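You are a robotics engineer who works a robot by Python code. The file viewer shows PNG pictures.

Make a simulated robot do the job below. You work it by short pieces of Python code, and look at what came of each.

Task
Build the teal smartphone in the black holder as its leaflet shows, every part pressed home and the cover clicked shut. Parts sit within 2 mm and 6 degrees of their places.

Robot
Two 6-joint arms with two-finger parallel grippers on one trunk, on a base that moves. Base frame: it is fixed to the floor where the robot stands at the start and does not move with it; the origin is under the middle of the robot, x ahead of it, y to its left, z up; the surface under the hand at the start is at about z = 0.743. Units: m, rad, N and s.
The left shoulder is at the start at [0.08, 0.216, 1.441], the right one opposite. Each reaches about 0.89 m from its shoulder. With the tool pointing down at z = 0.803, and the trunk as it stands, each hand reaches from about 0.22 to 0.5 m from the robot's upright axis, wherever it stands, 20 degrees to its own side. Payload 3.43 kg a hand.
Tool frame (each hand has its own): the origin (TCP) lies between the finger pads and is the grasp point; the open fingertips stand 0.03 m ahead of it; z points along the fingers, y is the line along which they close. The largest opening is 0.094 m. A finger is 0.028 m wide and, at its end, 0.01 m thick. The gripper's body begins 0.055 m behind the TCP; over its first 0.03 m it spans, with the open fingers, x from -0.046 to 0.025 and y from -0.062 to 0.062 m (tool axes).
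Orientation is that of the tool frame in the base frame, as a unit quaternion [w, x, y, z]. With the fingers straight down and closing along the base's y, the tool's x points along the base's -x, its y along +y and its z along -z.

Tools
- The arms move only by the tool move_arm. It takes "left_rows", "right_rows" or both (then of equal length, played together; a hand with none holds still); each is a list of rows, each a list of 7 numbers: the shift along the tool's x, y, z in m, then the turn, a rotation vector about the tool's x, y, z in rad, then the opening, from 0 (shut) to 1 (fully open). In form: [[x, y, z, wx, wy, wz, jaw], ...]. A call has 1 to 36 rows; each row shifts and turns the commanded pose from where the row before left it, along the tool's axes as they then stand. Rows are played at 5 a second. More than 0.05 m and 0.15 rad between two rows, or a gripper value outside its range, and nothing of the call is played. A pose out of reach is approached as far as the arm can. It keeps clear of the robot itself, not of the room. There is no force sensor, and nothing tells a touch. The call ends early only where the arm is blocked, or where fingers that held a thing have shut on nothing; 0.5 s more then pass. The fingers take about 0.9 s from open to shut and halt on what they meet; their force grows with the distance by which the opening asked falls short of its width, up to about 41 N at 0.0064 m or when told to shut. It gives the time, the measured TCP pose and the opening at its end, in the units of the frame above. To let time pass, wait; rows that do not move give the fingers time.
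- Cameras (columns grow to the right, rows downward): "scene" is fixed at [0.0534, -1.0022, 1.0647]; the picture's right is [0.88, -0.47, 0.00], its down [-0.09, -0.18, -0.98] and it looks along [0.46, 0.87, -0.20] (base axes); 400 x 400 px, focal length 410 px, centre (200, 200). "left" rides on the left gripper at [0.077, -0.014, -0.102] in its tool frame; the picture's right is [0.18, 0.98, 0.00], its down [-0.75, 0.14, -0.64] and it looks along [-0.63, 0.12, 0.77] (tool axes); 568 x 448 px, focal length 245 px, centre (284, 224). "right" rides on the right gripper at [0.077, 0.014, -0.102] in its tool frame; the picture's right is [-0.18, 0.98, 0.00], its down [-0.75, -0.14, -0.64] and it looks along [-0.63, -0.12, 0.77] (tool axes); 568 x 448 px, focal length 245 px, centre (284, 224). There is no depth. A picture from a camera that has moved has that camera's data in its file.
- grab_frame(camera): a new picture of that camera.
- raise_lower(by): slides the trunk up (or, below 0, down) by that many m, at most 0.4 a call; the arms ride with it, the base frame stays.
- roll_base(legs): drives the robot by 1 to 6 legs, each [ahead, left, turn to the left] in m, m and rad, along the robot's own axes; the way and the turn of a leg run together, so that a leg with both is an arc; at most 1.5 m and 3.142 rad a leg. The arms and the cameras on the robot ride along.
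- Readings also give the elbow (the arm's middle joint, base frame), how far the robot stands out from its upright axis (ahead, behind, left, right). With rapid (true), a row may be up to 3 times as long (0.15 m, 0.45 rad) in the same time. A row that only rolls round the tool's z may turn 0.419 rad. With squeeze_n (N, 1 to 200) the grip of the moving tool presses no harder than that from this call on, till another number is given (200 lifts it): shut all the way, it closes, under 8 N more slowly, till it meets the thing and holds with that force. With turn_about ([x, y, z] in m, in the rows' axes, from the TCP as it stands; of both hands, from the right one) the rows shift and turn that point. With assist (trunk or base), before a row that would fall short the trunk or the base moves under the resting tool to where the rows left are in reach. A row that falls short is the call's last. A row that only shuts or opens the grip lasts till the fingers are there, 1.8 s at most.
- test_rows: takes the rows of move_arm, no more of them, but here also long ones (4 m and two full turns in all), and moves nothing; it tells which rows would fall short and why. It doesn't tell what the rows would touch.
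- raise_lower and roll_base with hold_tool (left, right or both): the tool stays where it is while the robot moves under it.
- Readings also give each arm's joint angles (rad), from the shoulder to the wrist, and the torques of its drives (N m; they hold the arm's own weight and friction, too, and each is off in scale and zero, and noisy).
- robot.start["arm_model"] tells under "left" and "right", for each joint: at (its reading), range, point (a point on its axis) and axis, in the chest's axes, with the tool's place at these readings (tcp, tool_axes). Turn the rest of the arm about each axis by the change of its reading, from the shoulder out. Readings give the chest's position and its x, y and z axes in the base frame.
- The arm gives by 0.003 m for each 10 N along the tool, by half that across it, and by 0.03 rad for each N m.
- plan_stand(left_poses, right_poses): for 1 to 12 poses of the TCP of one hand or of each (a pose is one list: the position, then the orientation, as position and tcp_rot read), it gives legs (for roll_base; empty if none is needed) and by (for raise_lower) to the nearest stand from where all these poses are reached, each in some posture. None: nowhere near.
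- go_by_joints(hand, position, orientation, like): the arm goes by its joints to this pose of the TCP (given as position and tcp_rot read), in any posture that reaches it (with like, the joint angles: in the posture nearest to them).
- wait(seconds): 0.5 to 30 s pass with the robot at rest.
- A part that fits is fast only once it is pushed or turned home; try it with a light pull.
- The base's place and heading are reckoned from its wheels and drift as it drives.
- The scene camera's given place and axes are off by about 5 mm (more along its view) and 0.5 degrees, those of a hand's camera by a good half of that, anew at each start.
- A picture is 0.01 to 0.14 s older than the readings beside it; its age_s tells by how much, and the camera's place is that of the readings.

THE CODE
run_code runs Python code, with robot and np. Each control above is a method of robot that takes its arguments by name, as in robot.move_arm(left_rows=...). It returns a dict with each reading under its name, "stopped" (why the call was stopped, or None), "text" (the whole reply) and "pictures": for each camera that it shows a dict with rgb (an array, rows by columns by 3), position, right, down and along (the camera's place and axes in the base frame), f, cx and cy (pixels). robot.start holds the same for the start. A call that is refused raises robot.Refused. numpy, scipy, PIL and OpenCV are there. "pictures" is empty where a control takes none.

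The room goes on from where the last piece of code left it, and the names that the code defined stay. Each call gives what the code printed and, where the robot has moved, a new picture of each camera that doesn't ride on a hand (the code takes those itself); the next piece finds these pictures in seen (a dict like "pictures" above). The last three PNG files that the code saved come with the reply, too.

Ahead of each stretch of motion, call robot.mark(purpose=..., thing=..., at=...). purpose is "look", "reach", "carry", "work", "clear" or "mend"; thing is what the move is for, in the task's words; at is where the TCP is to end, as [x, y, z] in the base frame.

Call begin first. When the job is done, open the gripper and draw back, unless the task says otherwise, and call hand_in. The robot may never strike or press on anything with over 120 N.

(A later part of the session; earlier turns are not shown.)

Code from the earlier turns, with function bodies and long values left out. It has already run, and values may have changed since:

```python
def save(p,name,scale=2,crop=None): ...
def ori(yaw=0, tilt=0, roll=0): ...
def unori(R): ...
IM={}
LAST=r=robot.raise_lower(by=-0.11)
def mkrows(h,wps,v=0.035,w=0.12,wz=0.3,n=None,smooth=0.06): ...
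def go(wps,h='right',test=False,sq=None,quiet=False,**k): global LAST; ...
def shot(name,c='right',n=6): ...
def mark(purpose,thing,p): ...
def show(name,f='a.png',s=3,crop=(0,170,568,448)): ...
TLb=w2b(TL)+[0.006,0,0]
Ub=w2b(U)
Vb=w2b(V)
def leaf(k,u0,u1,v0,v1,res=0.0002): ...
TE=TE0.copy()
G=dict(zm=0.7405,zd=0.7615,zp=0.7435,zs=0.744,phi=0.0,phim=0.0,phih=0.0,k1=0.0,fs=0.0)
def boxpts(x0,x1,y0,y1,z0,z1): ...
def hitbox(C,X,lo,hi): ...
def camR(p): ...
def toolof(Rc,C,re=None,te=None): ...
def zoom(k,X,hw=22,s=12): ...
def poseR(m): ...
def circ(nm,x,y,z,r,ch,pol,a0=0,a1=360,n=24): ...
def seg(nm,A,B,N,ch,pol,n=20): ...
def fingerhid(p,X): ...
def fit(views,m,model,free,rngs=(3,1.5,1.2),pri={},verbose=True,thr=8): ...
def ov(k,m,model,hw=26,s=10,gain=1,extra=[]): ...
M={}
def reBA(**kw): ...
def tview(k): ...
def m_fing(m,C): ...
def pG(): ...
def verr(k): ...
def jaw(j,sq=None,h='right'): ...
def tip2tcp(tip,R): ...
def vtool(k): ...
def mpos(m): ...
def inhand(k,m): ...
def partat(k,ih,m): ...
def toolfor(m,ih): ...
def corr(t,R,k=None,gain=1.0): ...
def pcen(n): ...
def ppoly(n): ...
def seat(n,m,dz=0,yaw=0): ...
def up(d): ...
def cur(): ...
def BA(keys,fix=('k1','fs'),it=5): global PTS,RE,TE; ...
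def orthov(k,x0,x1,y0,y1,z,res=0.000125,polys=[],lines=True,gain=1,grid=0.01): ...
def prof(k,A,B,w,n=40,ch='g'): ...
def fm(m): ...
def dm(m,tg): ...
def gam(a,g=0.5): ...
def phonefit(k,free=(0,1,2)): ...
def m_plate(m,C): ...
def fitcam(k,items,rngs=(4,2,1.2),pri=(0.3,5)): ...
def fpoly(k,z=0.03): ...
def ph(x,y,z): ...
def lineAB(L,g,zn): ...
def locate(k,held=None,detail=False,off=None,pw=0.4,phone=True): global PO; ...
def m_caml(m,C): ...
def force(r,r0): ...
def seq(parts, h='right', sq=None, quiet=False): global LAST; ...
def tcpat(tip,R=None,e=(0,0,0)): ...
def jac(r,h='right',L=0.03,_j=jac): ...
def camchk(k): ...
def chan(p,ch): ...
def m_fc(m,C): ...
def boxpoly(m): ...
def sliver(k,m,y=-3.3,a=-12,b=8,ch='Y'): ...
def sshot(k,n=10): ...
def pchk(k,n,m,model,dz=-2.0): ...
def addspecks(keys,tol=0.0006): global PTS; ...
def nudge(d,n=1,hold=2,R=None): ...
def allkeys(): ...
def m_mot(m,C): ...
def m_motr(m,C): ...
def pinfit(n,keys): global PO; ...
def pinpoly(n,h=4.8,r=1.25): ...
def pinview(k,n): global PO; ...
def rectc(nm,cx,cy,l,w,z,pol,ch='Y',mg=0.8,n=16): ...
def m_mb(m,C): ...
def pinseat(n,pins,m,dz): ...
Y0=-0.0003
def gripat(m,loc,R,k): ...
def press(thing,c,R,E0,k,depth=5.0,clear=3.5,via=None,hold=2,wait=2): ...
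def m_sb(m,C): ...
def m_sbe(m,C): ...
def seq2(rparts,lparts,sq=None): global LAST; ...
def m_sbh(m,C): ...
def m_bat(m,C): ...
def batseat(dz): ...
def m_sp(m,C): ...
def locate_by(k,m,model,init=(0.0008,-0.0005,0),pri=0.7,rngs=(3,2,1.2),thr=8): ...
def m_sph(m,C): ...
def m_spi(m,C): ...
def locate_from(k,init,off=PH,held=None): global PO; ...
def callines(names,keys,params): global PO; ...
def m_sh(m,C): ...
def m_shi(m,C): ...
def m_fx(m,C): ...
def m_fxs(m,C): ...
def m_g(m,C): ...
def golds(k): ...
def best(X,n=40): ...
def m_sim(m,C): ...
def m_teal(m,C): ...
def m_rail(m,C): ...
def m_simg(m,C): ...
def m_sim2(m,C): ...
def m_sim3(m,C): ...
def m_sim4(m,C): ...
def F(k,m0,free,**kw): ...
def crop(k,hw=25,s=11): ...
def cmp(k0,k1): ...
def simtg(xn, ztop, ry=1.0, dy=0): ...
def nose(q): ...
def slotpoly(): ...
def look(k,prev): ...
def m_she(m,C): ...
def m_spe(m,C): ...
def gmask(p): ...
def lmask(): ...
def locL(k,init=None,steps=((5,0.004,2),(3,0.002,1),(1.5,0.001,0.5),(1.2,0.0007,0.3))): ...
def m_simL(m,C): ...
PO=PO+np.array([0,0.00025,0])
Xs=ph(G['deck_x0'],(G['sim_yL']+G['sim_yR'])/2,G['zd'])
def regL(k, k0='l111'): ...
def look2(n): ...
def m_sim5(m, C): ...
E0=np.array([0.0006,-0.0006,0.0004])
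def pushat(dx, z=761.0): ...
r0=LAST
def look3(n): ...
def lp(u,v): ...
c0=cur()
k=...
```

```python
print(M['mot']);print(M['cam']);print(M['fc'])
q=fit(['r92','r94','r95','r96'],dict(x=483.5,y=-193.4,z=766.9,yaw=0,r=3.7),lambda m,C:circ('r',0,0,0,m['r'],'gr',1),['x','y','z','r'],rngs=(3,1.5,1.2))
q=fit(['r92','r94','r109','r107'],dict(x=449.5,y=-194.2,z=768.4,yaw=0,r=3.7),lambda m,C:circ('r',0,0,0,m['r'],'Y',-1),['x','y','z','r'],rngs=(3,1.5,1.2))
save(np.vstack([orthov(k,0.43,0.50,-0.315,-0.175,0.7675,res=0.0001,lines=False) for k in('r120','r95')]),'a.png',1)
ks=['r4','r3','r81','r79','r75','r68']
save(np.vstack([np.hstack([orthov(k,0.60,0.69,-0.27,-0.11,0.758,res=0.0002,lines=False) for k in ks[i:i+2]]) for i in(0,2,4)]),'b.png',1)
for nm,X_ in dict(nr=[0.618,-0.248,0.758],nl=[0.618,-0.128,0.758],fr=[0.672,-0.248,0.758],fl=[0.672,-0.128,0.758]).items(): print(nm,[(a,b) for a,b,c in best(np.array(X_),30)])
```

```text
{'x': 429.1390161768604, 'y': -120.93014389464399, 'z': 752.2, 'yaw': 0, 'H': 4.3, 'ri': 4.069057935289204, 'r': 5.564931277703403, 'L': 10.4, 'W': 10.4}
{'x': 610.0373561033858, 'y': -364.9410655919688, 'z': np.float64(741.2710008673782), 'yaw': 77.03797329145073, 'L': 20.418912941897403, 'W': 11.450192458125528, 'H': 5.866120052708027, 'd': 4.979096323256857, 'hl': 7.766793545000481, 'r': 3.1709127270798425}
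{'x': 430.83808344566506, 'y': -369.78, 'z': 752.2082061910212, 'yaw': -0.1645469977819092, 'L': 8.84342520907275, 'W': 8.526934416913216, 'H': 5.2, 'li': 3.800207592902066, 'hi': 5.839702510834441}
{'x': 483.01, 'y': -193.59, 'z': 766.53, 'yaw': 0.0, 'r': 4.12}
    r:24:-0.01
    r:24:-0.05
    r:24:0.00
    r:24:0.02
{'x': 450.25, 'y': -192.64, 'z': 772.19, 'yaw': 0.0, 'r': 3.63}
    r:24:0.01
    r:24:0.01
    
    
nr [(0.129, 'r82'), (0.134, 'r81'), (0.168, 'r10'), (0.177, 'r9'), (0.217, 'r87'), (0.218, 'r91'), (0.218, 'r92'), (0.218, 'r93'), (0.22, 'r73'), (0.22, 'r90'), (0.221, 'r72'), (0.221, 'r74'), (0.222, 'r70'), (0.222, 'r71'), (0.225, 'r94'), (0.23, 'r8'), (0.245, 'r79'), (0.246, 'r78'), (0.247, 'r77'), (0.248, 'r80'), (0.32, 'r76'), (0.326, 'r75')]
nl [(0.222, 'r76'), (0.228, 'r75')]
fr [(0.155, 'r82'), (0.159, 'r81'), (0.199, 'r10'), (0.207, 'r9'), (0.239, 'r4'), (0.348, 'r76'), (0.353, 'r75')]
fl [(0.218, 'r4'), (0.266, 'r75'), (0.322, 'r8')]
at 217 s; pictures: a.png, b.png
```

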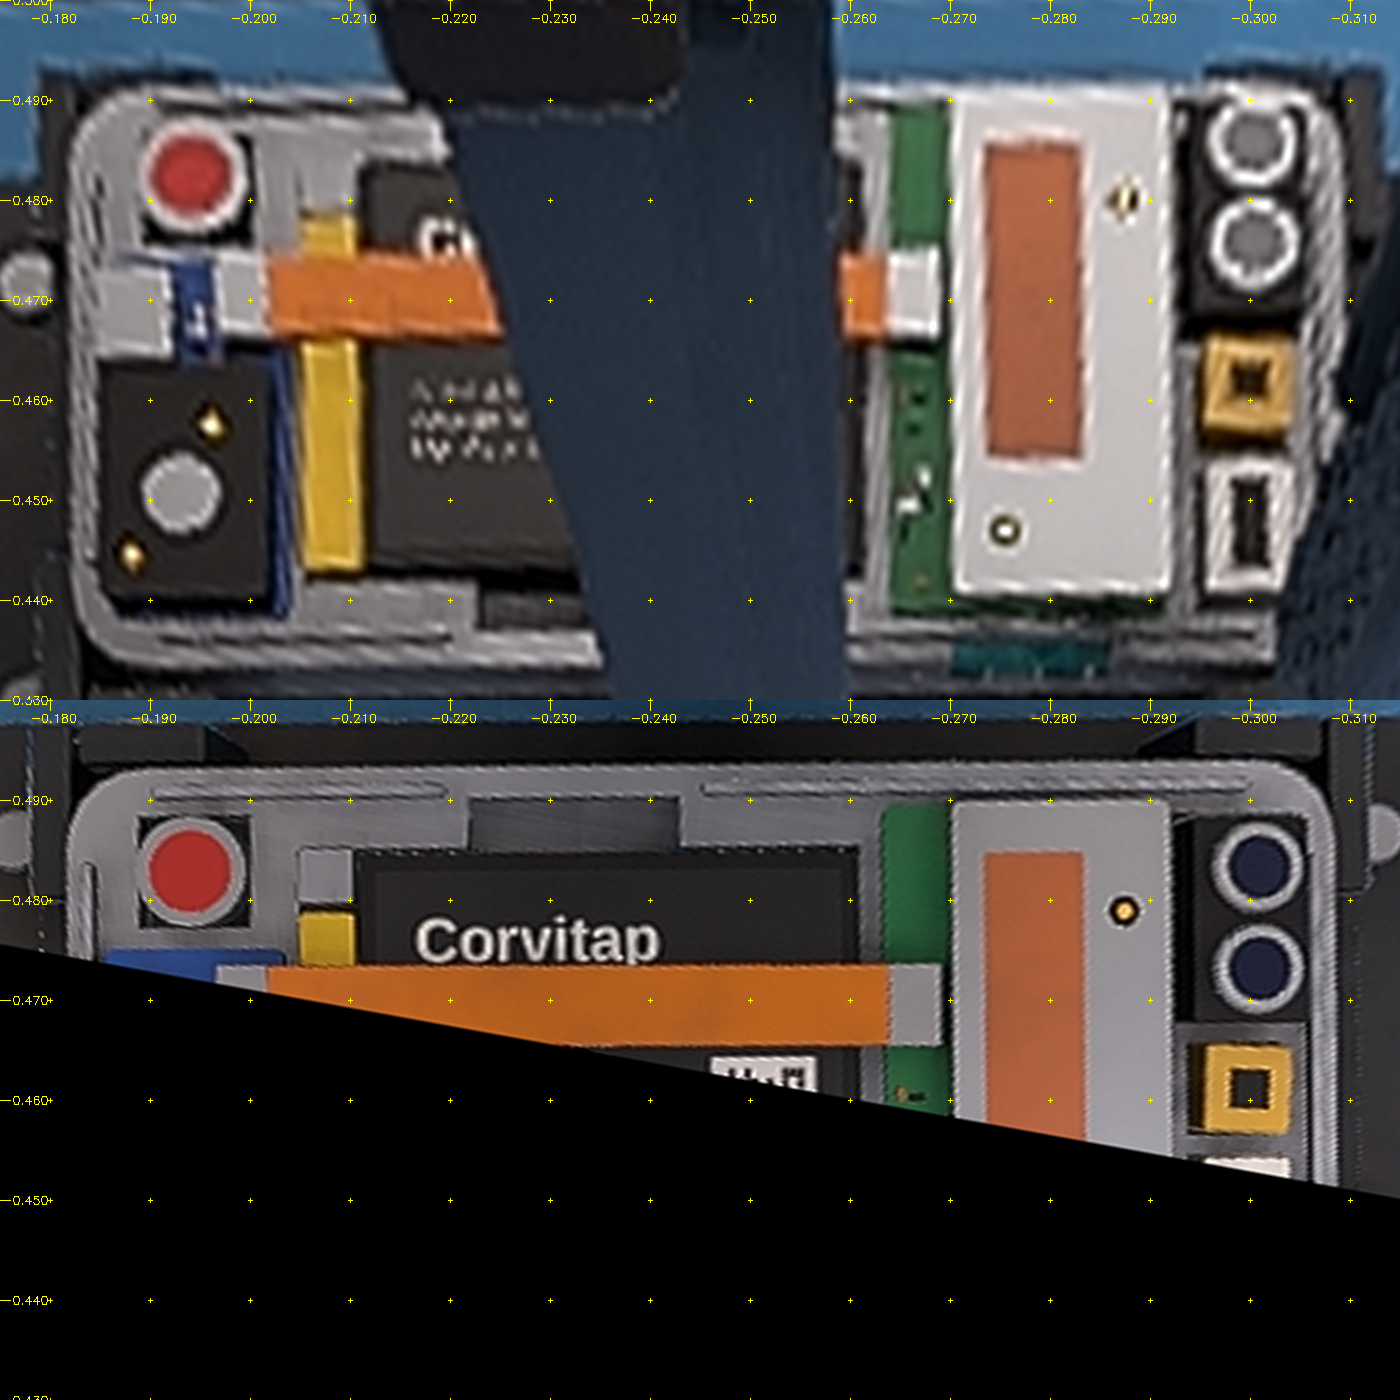

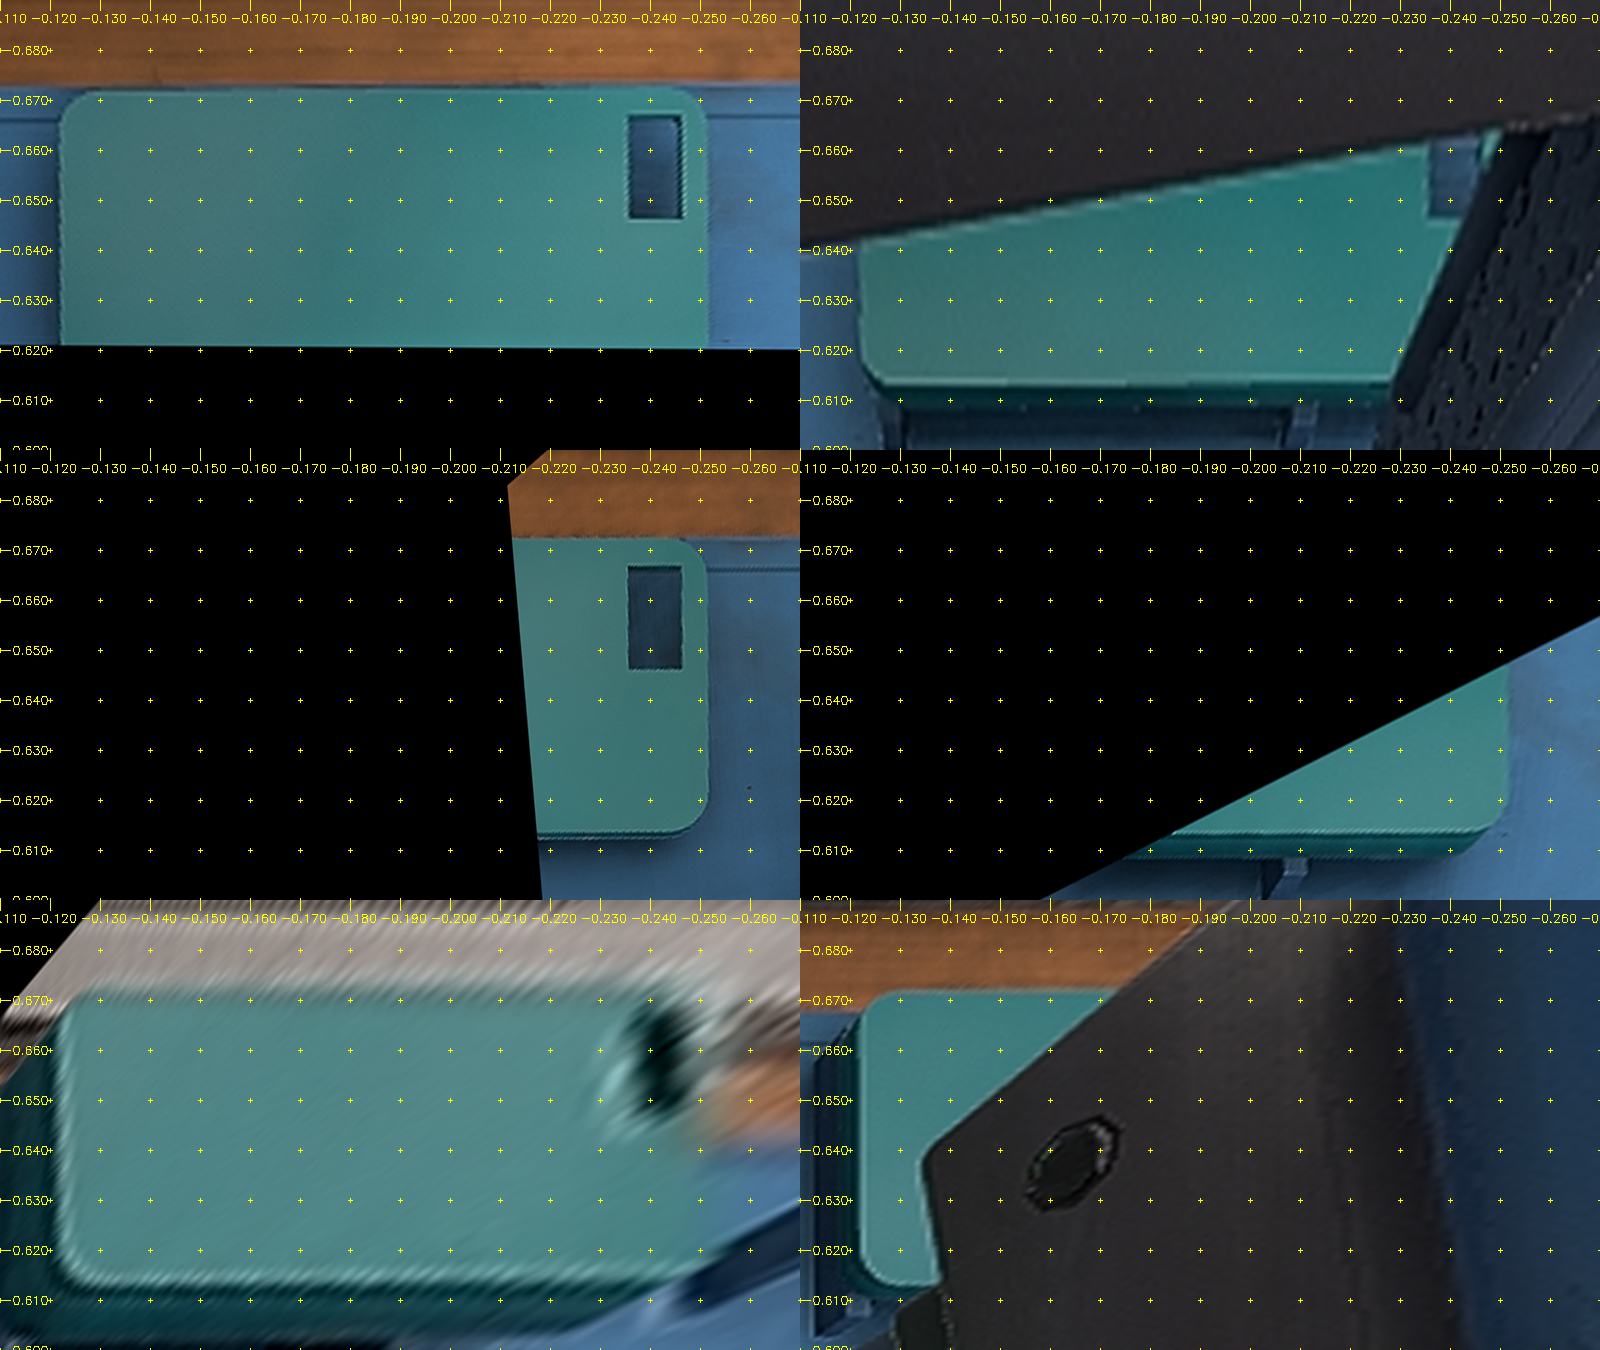

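```python
def m_cv(m,C):
    Cl=poseR(m).T@(C*1e3-[m['x'],m['y'],m['z']]);H=m['H'];L=m['L']/2;W=m['W']/2;o=[]
    for nm,A,B,N,face in(('x1',[L,-W+10,H],[L,W-10,H],[1,0,0],Cl[0]>L+20),('x0',[-L,-W+10,H],[-L,W-10,H],[-1,0,0],Cl[0]<-L-20),('yL',[-L+10,W,H],[L-10,W,H],[0,1,0],Cl[1]>W+20),('yR',[-L+10,-W,H],[L-10,-W,H],[0,-1,0],Cl[1]<-W-20)):
        o+=seg(nm,A,B,N,'G' if (face or m.get('dark')) else 'gb',-1,80 if nm[0]=='x' else 30)
    return o+rectc('w',m['wx'],m['wy'],m['wl'],m['ww'],H,1,ch='G')
m=dict(x=642.8,y=-186.7,z=752.6,yaw=0.3,L=59,W=129.6,H=5.5,wx=13.4,wy=-54.4,wl=20.6,ww=11,rx=0,ry=0)
VC=['r4','r3','r81','r82','r79','r68','r90','r94','r9','r8','r95','r103']
m=fit(VC,m,m_cv,['x','y','yaw','L','W','H','wx','wy','wl','ww'],rngs=(2.5,1.5,1.2),thr=4);M['cv']=m
R=ori(-90+m['yaw']);E0=np.array([0.0008,-0.0004,0.0002]);pg=tcpat([m['x'],m['y'],753.6],R,E0)-R@[0,Y0,0];c0=cur()
go([(c0+[0.06,0.01,0.012],ori(-22),0.055),(pg+[-0.03,-0.012,0.028],R,0.07),(pg,R,None)],test=True)
go([([0.50,-0.07,0.84],ori(-35),None),([0.50,0.15,0.88],ori(10),None)],h='left',test=True)
print(pcen('cam')*1e3-pcen('deck')*1e3)
```

```text
{'x': 642.68, 'y': -186.69, 'z': 752.6, 'yaw': 0.35, 'L': 58.58, 'W': 129.8, 'H': 5.26, 'wx': 13.7, 'wy': -54.34, 'wl': 20.69, 'ww': 10.77, 'rx': 0.0, 'ry': 0.0}
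    x1:42:-0.40 yL:30:0.02 yR:30:0.05 wx+:16:0.30 wy+:16:-0.20 wx-:16:-0.00 wy-:16:0.10
    x0:69:0.00
    x0:18:-0.11 yR:30:0.00 wx+:16:-0.19 wy+:16:0.06 wx-:16:0.10 wy-:16:-0.11
    x0:17:-0.01 yR:30:-0.00 wx+:16:0.01 wy+:16:0.06 wx-:16:-0.00 wy-:16:0.04
    x0:40:-0.00 yR:17:-0.00
    
    x0:47:0.10 yR:21:-0.00 wx-:4:0.00
    x0:52:-0.00 yR:28:-0.10 wy+:4:0.00 wx-:16:0.00 wy-:8:0.10
    x0:17:-0.01 yR:30:0.00 wx+:16:0.10 wy+:16:0.10 wx-:16:-0.15 wy-:16:-0.05
    x1:79:0.30 x0:60:-0.20 yR:30:0.00 wx+:16:-0.15 wy+:16:-0.10 wx-:16:-0.20 wy-:16:-0.10
    
    
16 right hand would fall short: row 9, 10, 11, 12, 13, 14, 15, 16 (row 9: the arm would meet the other arm; short by 0.015 m and 0.122 rad; the last pose is in reach with the trunk moved by -0.05 m; with assist the robot looks for a place from which the rows are in reach)
10 every row is in reach
[ 14.2065 -54.1954   0.    ]
at 217 s; pictures: scene
```

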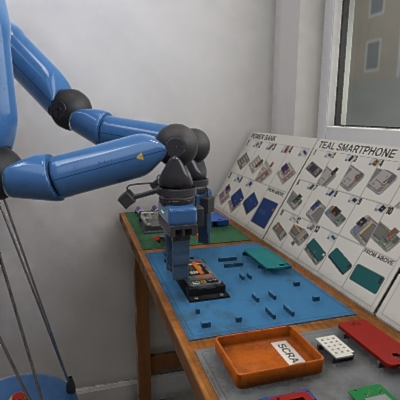

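```python
p1=np.array([0.49,-0.256,0.822]);R1=ori(-55)
rp=[([(p1,R1,0.07)],dict(n=9))];lp_=[([([0.50,-0.07,0.84],ori(-35),None),([0.50,0.15,0.88],ori(10),None)],dict(n=9))]
print(robot.test_rows(right_rows=mkrows('right',rp[0][0],n=9)[0],left_rows=mkrows('left',lp_[0][0],n=9)[0])['text'])
mark('reach','cover',pg);seq2(rp,lp_);LASTERR=E0.copy()
shot('r121');locate('r121',detail=True);locate('r121',detail=True);show('r121')
go([(pg+[-0.03,-0.012,0.028],R,0.07),(pg,R,None)],test=True)
```

```text
every row is in reach
t 219.2 stopped: None cmd [ 0.49  -0.256  0.822] [-55.  -0.   0.] | fk-cmd mm [ 0.9 -1.9  0.7] read-cmd [ 0.7 -1.8  1.4] drot [ 0.   0.  -0.3] open 0.071 tq [0.18, 10.09, 0.02, 8.65, 0.04, 0.06, -0.03]
t 219.2 stopped: None cmd [0.5  0.15 0.88] [10. -0.  0.] | fk-cmd mm [ 0.2  0.9 -1.1] read-cmd [ 0.4 -0.2 -1. ] drot [ 0.13 -0.09  0.21] open 0.094 tq [1.65, 13.48, 0.27, 6.38, 0.1, -0.07, 0.02]
r121 vis-cmd [ 0.69 -1.52  0.19] deg [-0.21  0.09 -0.3 ] sc [8.8, 17.9, 17.8, 17.9, 17.9] tip [ 490.64 -257.63  792.19] PO [0.46 0.04 2.39]
    deck_x0:95:-0.00 deck_x1:120:-0.00 deck_yL:42:-0.10 deck_yR:10:0.15 pl_x0:89:-0.10 pl_yL:10:-0.00 pl_x1#3:9:-0.20 mat_x1:3:0.10 mat_x0:48:0.10 nt_yL:4:0.15 nt_yL#2:4:0.05 specks:6:0.11
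r121 vis-cmd [ 0.73 -1.51  0.18] deg [-0.22  0.11 -0.31] sc [8.6, 18.5, 18.3, 18.4, 18.3] tip [ 490.68 -257.62  792.18] PO [0.49 0.06 1.17]
    deck_x0:95:-0.00 deck_x1:120:-0.00 deck_yL:43:-0.10 deck_yR:10:0.10 pl_x0:89:-0.00 pl_yL:10:-0.00 pl_x1#3:9:-0.10 mat_x1:3:0.00 mat_x0:47:0.10 nt_yL:4:0.10 nt_yL#2:4:0.10 specks:6:0.11
8 every row is in reach
at 219 s; pictures: scene, a.png
```

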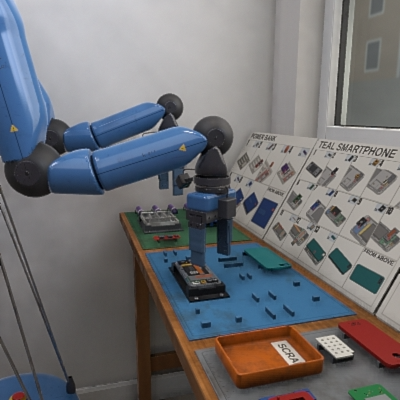

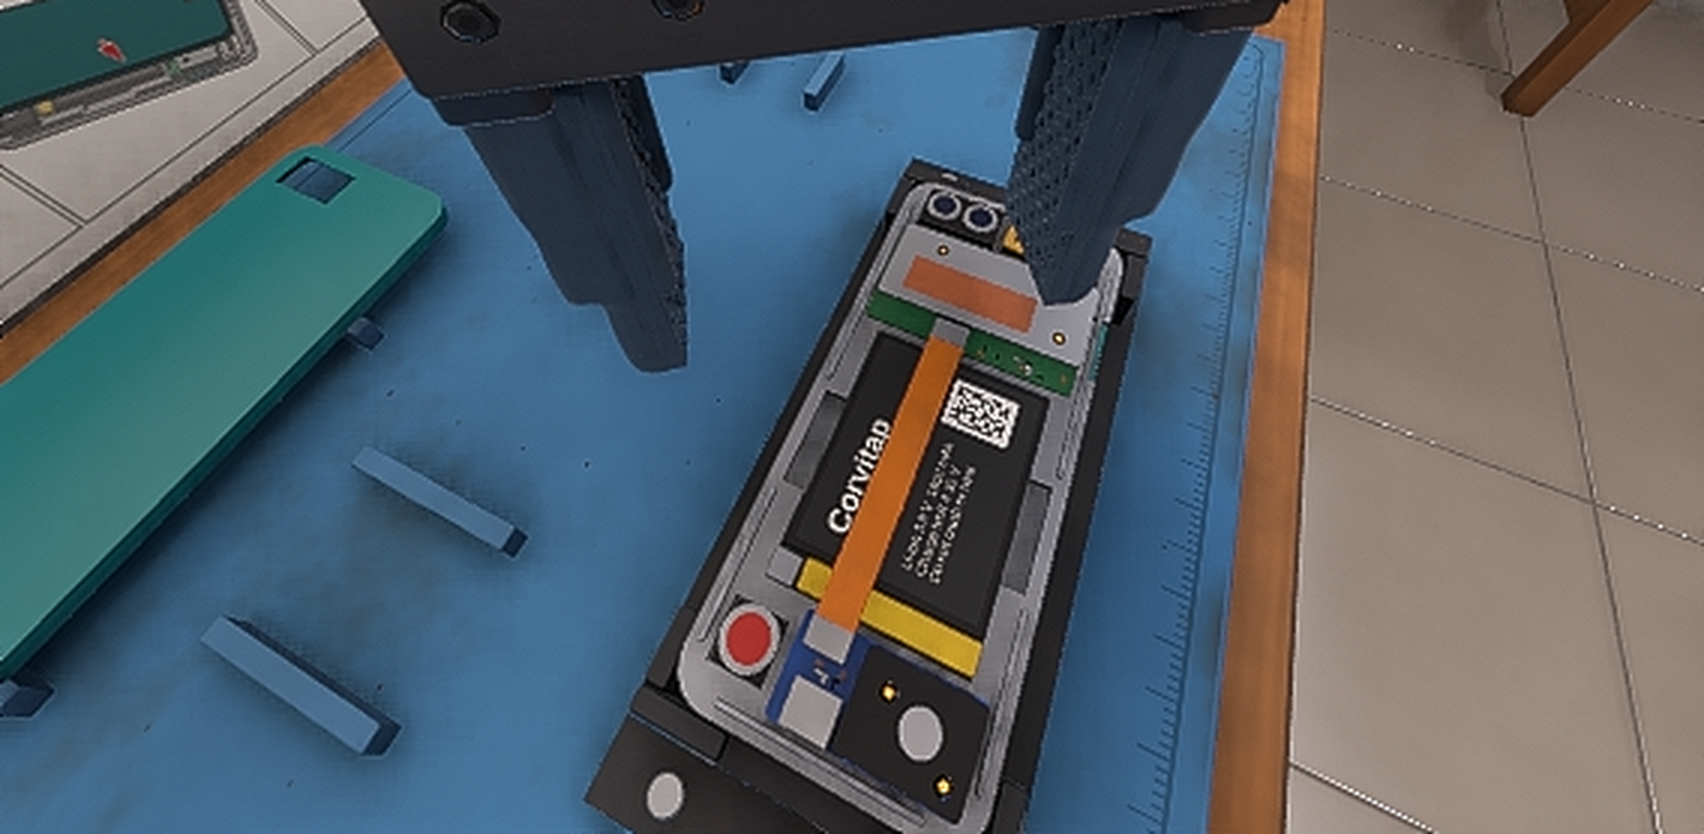

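```python
for i in range(2): locate('r121',detail=False)
POF=PO.copy();save(orthov('r121',0.43,0.50,-0.315,-0.175,0.7644,res=0.0001,lines=False,polys=[(ppoly('deck'),(255,0,0))]),'b.png',1)
seq([([(pg+[-0.025,-0.011,0.028],R,0.07),(pg+up(0.016),R,None)],dict(v=0.035)),([(pg+up(0.007),R,None)],dict(n=2)),1]);LASTERR=E0.copy()
HELD=(-.066,.066,-.031,.031,.025,.04)
shot('r122');locate('r122',detail=True,phone=False,held=HELD)
m2=fit(['r122'],m,m_cv,['x','y','yaw'],thr=4);show('r122');inhand('r122',m2)
```

```text
r121 vis-cmd [ 0.73 -1.5   0.17] deg [-0.21  0.11 -0.32] sc [8.7, 18.6, 18.4, 18.4, 18.4] tip [ 490.67 -257.61  792.17] PO [0.48 0.07 0.84]
r121 vis-cmd [ 0.73 -1.5   0.17] deg [-0.22  0.11 -0.32] sc [8.7, 18.6, 18.4, 18.4, 18.4] tip [ 490.67 -257.61  792.17] PO [0.48 0.07 0.7 ]
t 221.4 stopped: None cmd [ 0.6422 -0.1863  0.7904] [-89.7  -0.    0. ] | fk-cmd mm [ 0.3 -0.9  0.9] read-cmd [ 0.2 -1.1  0.3] drot [-0.25  0.06 -0.09] open 0.071 tq [-0.02, 18.3, 0.09, 8.65, 0.0, -0.12, 0.02]
r122 vis-cmd [ 0.57 -0.76  0.72] deg [-0.11  0.06 -0.13] sc [6.0, 5.6, 5.7, 6.0, 5.7] tip [ 642.72 -187.1   761.12] PO [0.48 0.07 0.7 ]
    pl_x1:48:0.05 pl_yL:68:-0.00 pl_x1#3:9:-0.20 mat_x1:5:-0.10 specks:1:0.12
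{'x': 642.94, 'y': -186.41, 'z': 752.6, 'yaw': 0.38, 'L': 58.58, 'W': 129.8, 'H': 5.26, 'wx': 13.7, 'wy': -54.34, 'wl': 20.69, 'ww': 10.77, 'rx': 0.0, 'ry': 0.0}
    x1:68:0.41 x0:77:0.19 yL:30:-0.10 wx+:5:0.10 wy+:16:0.15 wx-:5:0.10
inhand mm [ 0.71  0.23 38.52] ypr [90.16 -0.06  0.11]
at 221 s; pictures: scene, b.png, a.png
```

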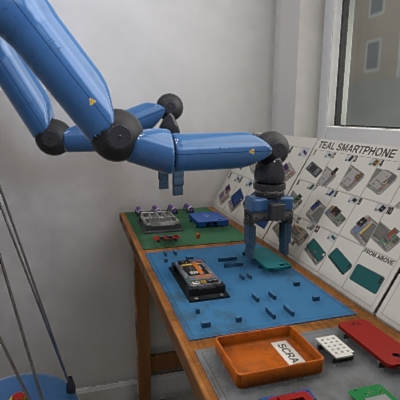

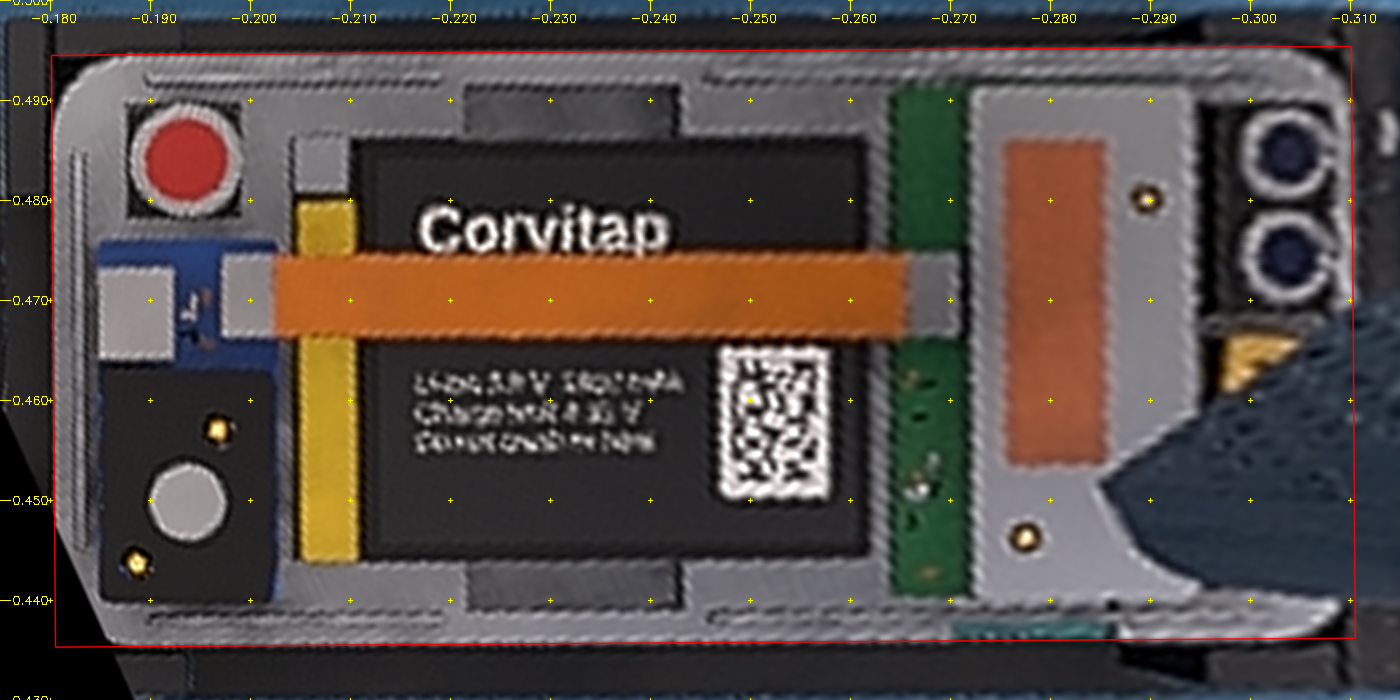

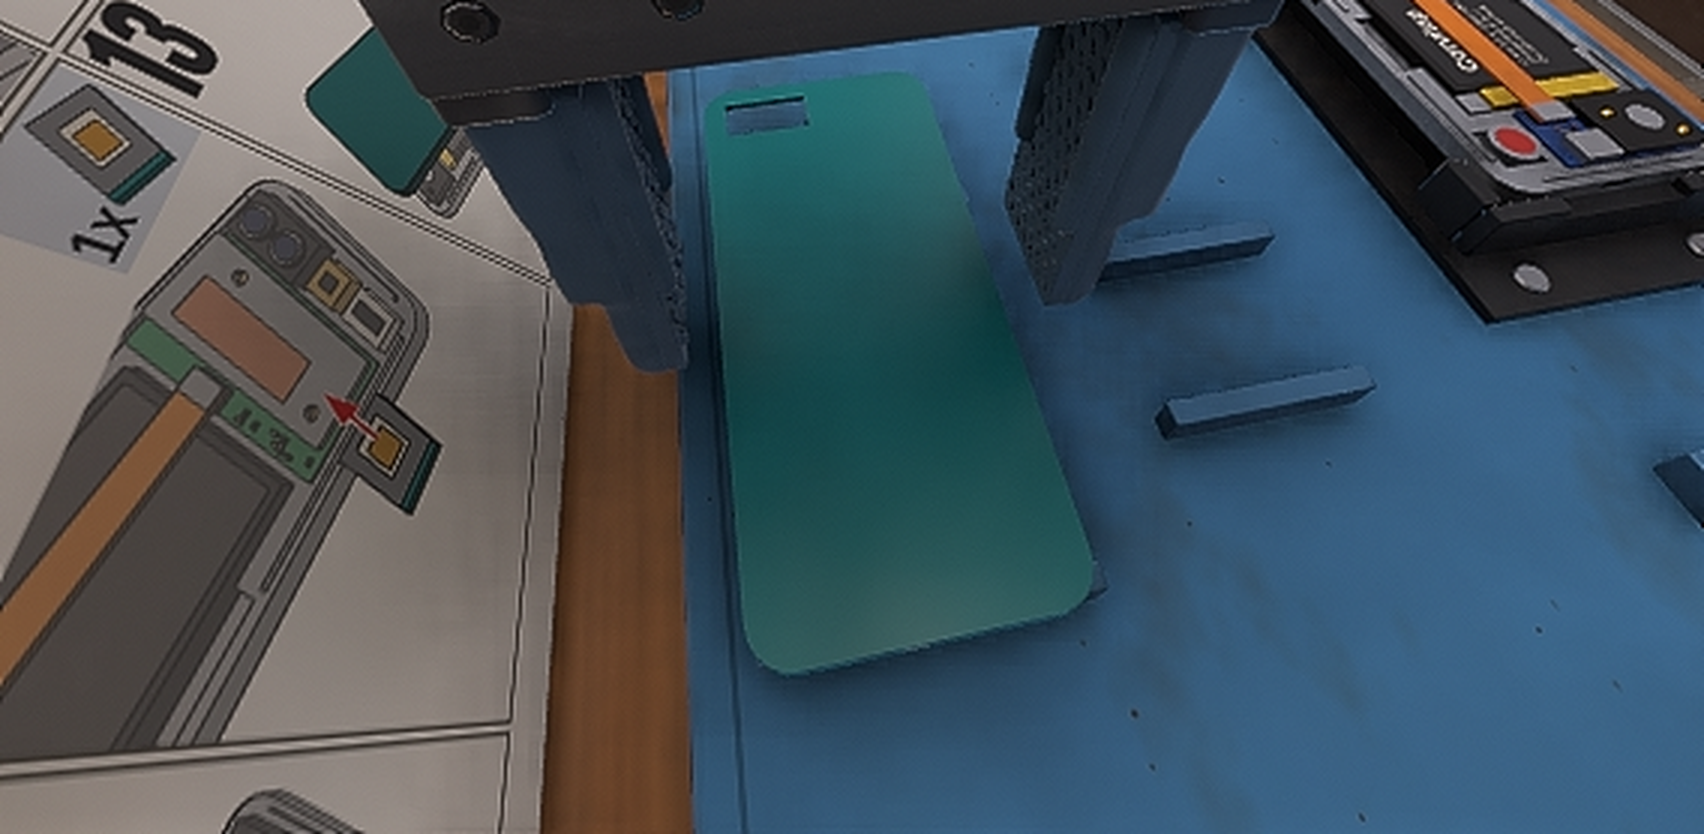

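```python
R=ori(-90+m2['yaw']+0.05);pg=gripat(m2,[0,0,0.9],R,'r122')
seq([([(pg,R,0.066)],dict(n=2)),1]);jaw(0,sq=12)
HELD=(-.066,.066,-.031,.031,.024,.033)
shot('r123');locate('r123',detail=True,phone=False,held=HELD)
addspecks(allkeys())
for k in('r122','r123'): locate(k,detail=True,phone=False)
mc=fit(VC+['r121','r122'],m,m_cv,['x','y','yaw','L','W','H','wx','wy','wl','ww'],rngs=(1.5,1.2),thr=4)
m2=fit(['r122'],mc,m_cv,['x','y','yaw','L','W'],thr=3,rngs=(1.5,1.2));fit(['r122'],m2,m_cv,['x','y','z','yaw','rx','ry'],thr=3,rngs=(1.5,1.2))
m3=fit(['r123'],m2,m_cv,['x','y','yaw'],thr=3);IH=inhand('r123',m3);m4=fit(['r123'],m3,m_cv,['x','y','z','yaw','rx','ry'],thr=3);inhand('r123',m4)
save(ov('r123',m3,m_cv,125,5),'b.png',1)
```

```text
t 222.2 stopped: None cmd [ 0.6427 -0.1856  0.7828] [-89.6  -0.    0. ] | fk-cmd mm [ 0.9 -1.   1.8] read-cmd [ 2.7 -0.8  1.5] drot [-0.25  0.05 -0.17] open 0.0659 tq [0.09, 19.14, 0.11, 8.12, 0.05, 0.11, 0.01]
t 223.4 stopped: None cmd [ 0.6427 -0.1856  0.7828] [-89.6  -0.    0. ] | fk-cmd mm [ 0.9 -1.   1.1] read-cmd [ 2.9 -0.6  1.4] drot [-0.27  0.22  0.24] open 0.0586 tq [-0.05, 19.31, 0.05, 7.99, 0.02, 0.04, 0.01]
r123 vis-cmd [ 0.63 -1.7   1.  ] deg [-0.03  0.03  0.11] sc [5.4, 6.3, 6.3, 6.3, 6.3] tip [ 643.32 -187.31  753.78] PO [0.48 0.07 0.7 ]
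    pl_x1:46:-0.00 pl_yL:57:-0.00 pl_x1#3:9:-0.20 mat_x1:5:-0.10 specks:2:0.16
specks 52
r122 vis-cmd [ 0.52 -1.07  0.7 ] deg [-0.09  0.04 -0.21] sc [11.2, 11.2, 11.2, 11.2, 11.2] tip [ 642.68 -187.4   761.1 ] PO [0.48 0.07 0.7 ]
    pl_x1:48:-0.00 pl_yL:68:0.10 pl_x1#3:9:-0.10 mat_x1:5:0.00 specks:7:0.11
r123 vis-cmd [ 0.63 -1.46  1.07] deg [-0.15 -0.    0.19] sc [5.4, 11.1, 11.3, 11.1, 11.1] tip [ 643.34 -187.13  753.85] PO [0.48 0.07 0.7 ]
    pl_x1:46:-0.00 pl_yL:57:0.10 pl_x1#3:9:-0.10 mat_x1:5:-0.30 specks:8:0.13
{'x': 642.83, 'y': -186.7, 'z': 752.6, 'yaw': 0.37, 'L': 58.84, 'W': 129.8, 'H': 5.2, 'wx': 13.59, 'wy': -54.32, 'wl': 20.69, 'ww': 10.77, 'rx': 0.0, 'ry': 0.0}
    x1:43:-0.69 yL:30:0.10 yR:30:0.08 wx+:16:0.30 wy+:16:-0.20 wx-:16:0.00 wy-:16:0.10
    x0:69:-0.00
    x0:18:-0.02 yR:30:0.07 wx+:16:-0.19 wy+:16:0.01 wx-:16:0.20 wy-:16:-0.09
    x0:17:0.08 yR:30:-0.03 wx+:16:0.01 wy+:16:0.06 wx-:16:-0.00 wy-:16:0.11
    x0:40:-0.01 yR:17:-0.01
    
    x0:47:0.09 yR:20:-0.02 wx-:4:-0.00
    x0:52:-0.01 yR:27:-0.02 wy+:4:-0.10 wx-:16:-0.00 wy-:8:0.10
    x0:17:-0.01 yR:30:-0.12 wx+:16:0.10 wy+:16:0.21 wx-:16:-0.20 wy-:16:-0.10
    x1:78:0.01 x0:60:-0.20 yR:30:-0.11 wx+:16:-0.10 wy+:16:-0.10 wx-:16:-0.20 wy-:16:-0.15
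    
    
    x0:78:0.10 yR:14:0.09 wy+:13:-0.10 wx-:16:-0.10
    x1:69:0.31 x0:78:-0.10 yL:30:-0.05 wx+:5:0.30 wy+:16:0.10 wx-:5:-0.10
{'x': 642.96, 'y': -186.58, 'z': 752.6, 'yaw': 0.35, 'L': 59.04, 'W': 129.5, 'H': 5.2, 'wx': 13.59, 'wy': -54.32, 'wl': 20.69, 'ww': 10.77, 'rx': 0.0, 'ry': 0.0}
    x1:76:-0.02 x0:78:-0.02 yL:30:-0.02 wx+:5:0.15 wy+:16:-0.01 wx-:5:0.15
{'x': 642.94, 'y': -186.49, 'z': 752.76, 'yaw': 0.32, 'L': 59.04, 'W': 129.5, 'H': 5.2, 'wx': 13.59, 'wy': -54.32, 'wl': 20.69, 'ww': 10.77, 'rx': 0.36, 'ry': -0.72}
    x1:75:-0.06 x0:78:0.00 yL:30:0.02 wx+:5:0.25 wy+:16:-0.01 wx-:6:0.01
{'x': 643.01, 'y': -186.63, 'z': 752.6, 'yaw': 0.43, 'L': 59.04, 'W': 129.5, 'H': 5.2, 'wx': 13.59, 'wy': -54.32, 'wl': 20.69, 'ww': 10.77, 'rx': 0.0, 'ry': 0.0}
    x1:45:0.21 x0:50:0.19 yL:30:0.01
inhand mm [ 0.51 -0.33 31.25] ypr [89.82  0.    0.15]
{'x': 643.04, 'y': -186.56, 'z': 752.4, 'yaw': 0.39, 'L': 59.04, 'W': 129.5, 'H': 5.2, 'wx': 13.59, 'wy': -54.32, 'wl': 20.69, 'ww': 10.77, 'rx': 0.44, 'ry': 2.41}
    x1:43:-0.03 x0:50:0.01 yL:30:-0.02
inhand mm [ 0.58 -0.3  31.45] ypr [89.78  2.42  0.59]
at 223 s; pictures: scene, b.png
```

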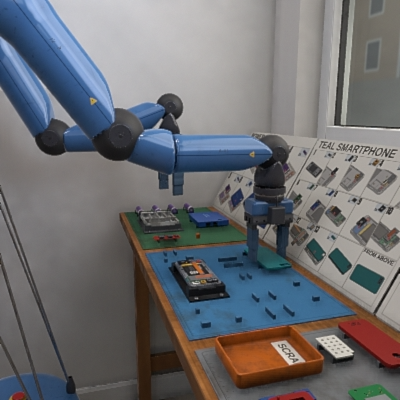

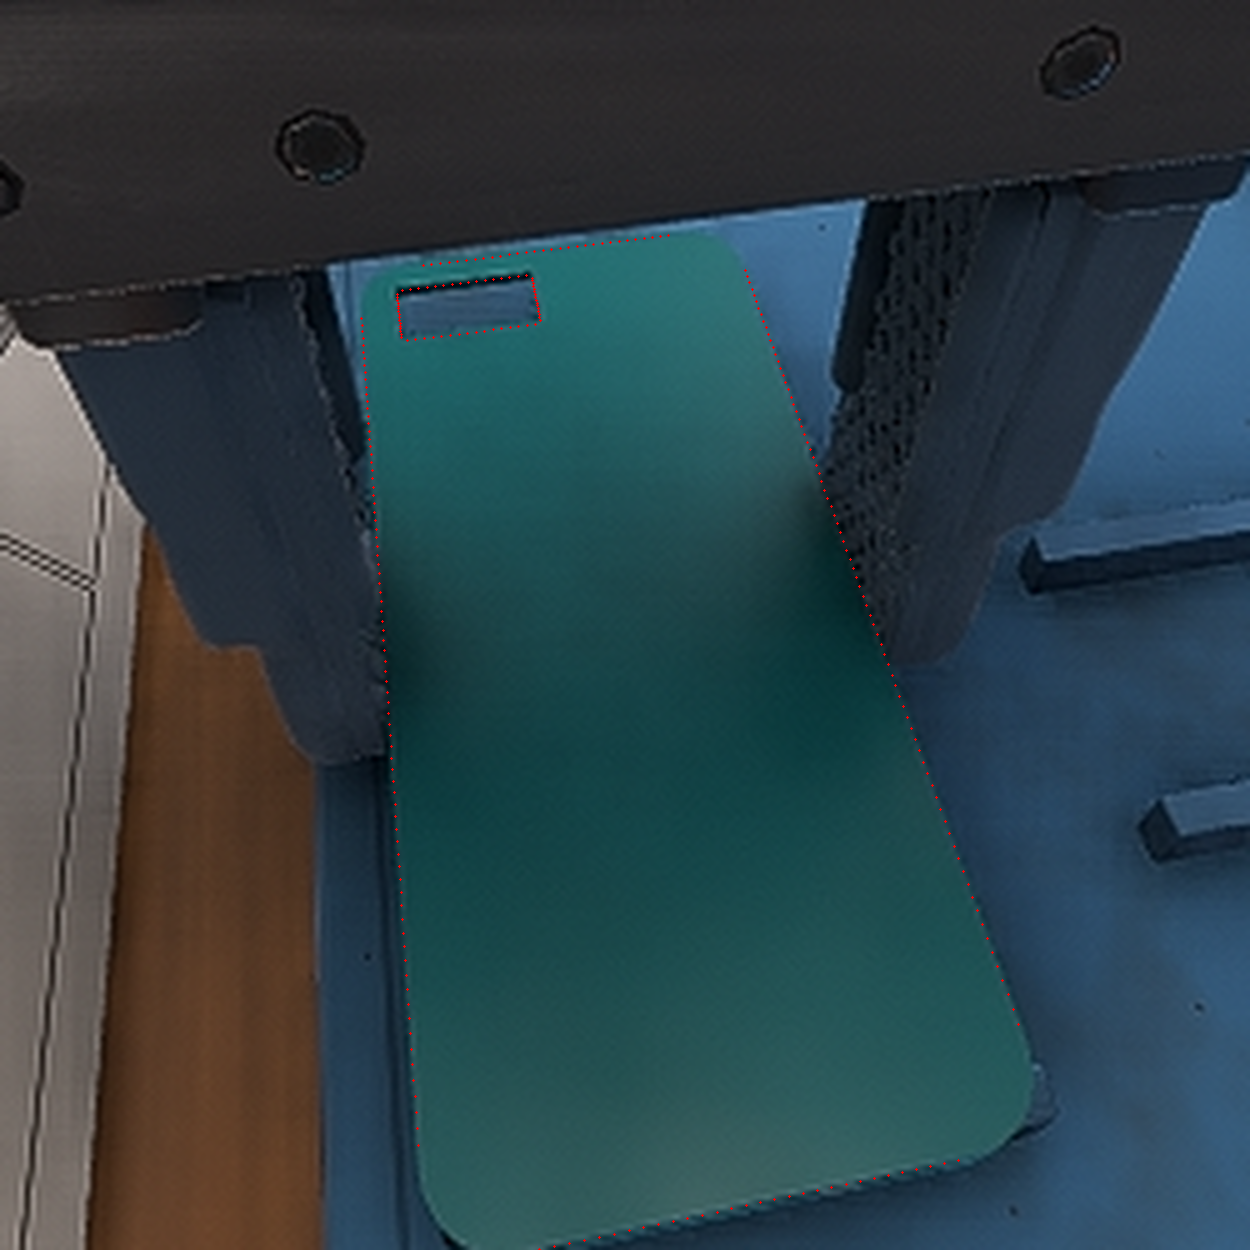

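```python
_fh=fingerhid
def fingerhid(p,X):
    if p['cam']!='right': return np.zeros(len(X),bool)
    t,R=toolof(camR(p),p['position']);Xt=(X-t)@R;j=p['read']['right_opening'];h=np.zeros(len(X),bool)
    for s in(1,-1):
        for b in[boxpts(-.0145,.0145,s*(j/2-.0008),s*(j/2+.011),-.06,.0308),boxpts(-.017,.017,s*(j/2+.001),s*(j/2+.018),-.06,.011)]: h|=hitbox(TE,Xt,b.min(0),b.max(0))
    return h|hitbox(TE,Xt,[-.046,-.075,-.085],[.0225,.075,-.055])
m3=fit(['r123'],dict(m3,W=129.8,y=m3['y']-0.15),m_cv,['x','y','yaw','L'],thr=3,rngs=(1.5,1.2));IH=inhand('r123',m3);fit(['r123'],m3,m_cv,['x','y','z','yaw','rx','ry'],thr=3,rngs=(1.5,1.2))
PO=POF.copy();TG=seat('deck',m3,0);TG['yaw']=np.degrees(G['phi']+PO[2]);print(fm(TG))
p1,R=toolfor(dict(TG,z=TG['z']+4.3),IH);print(p1,unori(R));E0=np.array([0.0008,-0.0003,0.0003]);p1=p1-E0;c0=cur()
mark('carry','cover',p1-up(0.004))
seq([([(c0+up(0.010),None,None)],dict(n=2)),([(c0+[-0.025,-0.008,0.033],None,None),(p1+[0.03,0.010,0.019],R,None),(p1+up(0.010),R,None)],dict(v=0.03)),([(p1,R,None)],dict(n=2)),2]);LASTERR=E0.copy()
def lookc(k):
    shot(k);locate(k,detail=True,phone=False,held=HELD);q=partat(k,IH,m3);print(dm(q,TG))
    q2=fit([k],dict(q,dark=1),m_cv,['x','y','z','yaw','rx','ry'],thr=3,rngs=(2,1.5,1.2));print(dm(q2,TG));print(dm(fit([k],dict(q,dark=1),m_cv,['x','y','yaw','L','W'],thr=3,rngs=(1.5,1.2)),TG))
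    save(gam(ov(k,q2,m_cv,135,5,extra=[(ppoly('deck'),(0,255,255))])),'b.png',1);return q2
q=lookc('r124')
```

```text
{'x': 643.03, 'y': -186.85, 'z': 752.6, 'yaw': 0.45, 'L': 59.29, 'W': 129.8, 'H': 5.2, 'wx': 13.59, 'wy': -54.32, 'wl': 20.69, 'ww': 10.77, 'rx': 0.0, 'ry': 0.0}
    x1:52:-0.03 x0:57:0.00 yL:30:0.19 yR:30:0.10 wx+:16:0.05 wy+:15:-0.50 wx-:16:-0.00 wy-:16:0.40
inhand mm [ 0.29 -0.31 31.25] ypr [89.83  0.    0.15]
{'x': 643.06, 'y': -186.75, 'z': 752.95, 'yaw': 0.48, 'L': 59.29, 'W': 129.8, 'H': 5.2, 'wx': 13.59, 'wy': -54.32, 'wl': 20.69, 'ww': 10.77, 'rx': 0.1, 'ry': -0.63}
    x1:52:-0.11 x0:57:0.00 yL:30:-0.01 yR:30:-0.06 wx+:16:-0.01 wy+:16:-0.26 wx-:16:0.02 wy-:16:0.02
x=465.36 y=-245.28 z=764.43 yaw=0.39 ry=0.00 rx=0.00
[ 0.4657 -0.2455  0.8   ] [-89.4372   0.1541   0.0029]
t 226.3 stopped: None cmd [ 0.4649 -0.2452  0.7997] [-89.4   0.2   0. ] | fk-cmd mm [ 0.6 -1.2  0.7] read-cmd [ 1.2 -1.3 -0.5] drot [-0.11  0.22  0.1 ] open 0.0586 tq [-0.12, 9.1, 0.04, 8.73, 0.01, -0.02, 0.02]
r124 vis-cmd [ 0.31 -1.56  0.3 ] deg [-0.12  0.2   0.05] sc [23.6, 23.6, 23.8, 23.6, 23.7] tip [ 465.08 -246.89  769.98] PO [0.48 0.07 0.7 ]
    pl_x0:9:-0.10 pl_yL:47:0.10 pl_x1#3:7:0.00 mat_x1:19:0.00 mat_x0:18:0.00 specks:19:0.11
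OFF x=-0.60 y=-1.32 z=4.30 yaw=0.05 ry=0.20 rx=-0.12
{'x': 464.88, 'y': -246.47, 'z': 769.26, 'yaw': 0.49, 'L': 59.29, 'W': 129.8, 'H': 5.2, 'wx': 13.59, 'wy': -54.32, 'wl': 20.69, 'ww': 10.77, 'rx': 0.19, 'ry': -1.0, 'dark': 1.0}
    x1:55:0.00 x0:56:0.00 yL:28:0.02 yR:8:-0.11 wx+:15:-0.18 wy+:13:-0.28 wx-:14:-0.07 wy-:16:-0.04
OFF x=-0.48 y=-1.19 z=4.84 yaw=0.09 ry=-1.00 rx=0.19
{'x': 464.84, 'y': -247.18, 'z': 768.73, 'yaw': 0.5, 'L': 59.43, 'W': 130.96, 'H': 5.2, 'wx': 13.59, 'wy': -54.32, 'wl': 20.69, 'ww': 10.77, 'rx': -0.12, 'ry': 0.2, 'dark': 1.0}
    x1:54:0.01 x0:58:-0.01 yL:29:0.00 yR:3:0.89 wx+:15:-0.20 wy+:14:-0.13 wx-:14:0.10 wy-:16:-0.11
OFF x=-0.53 y=-1.89 z=4.30 yaw=0.11 ry=0.20 rx=-0.12
at 226 s; pictures: scene, b.png
```

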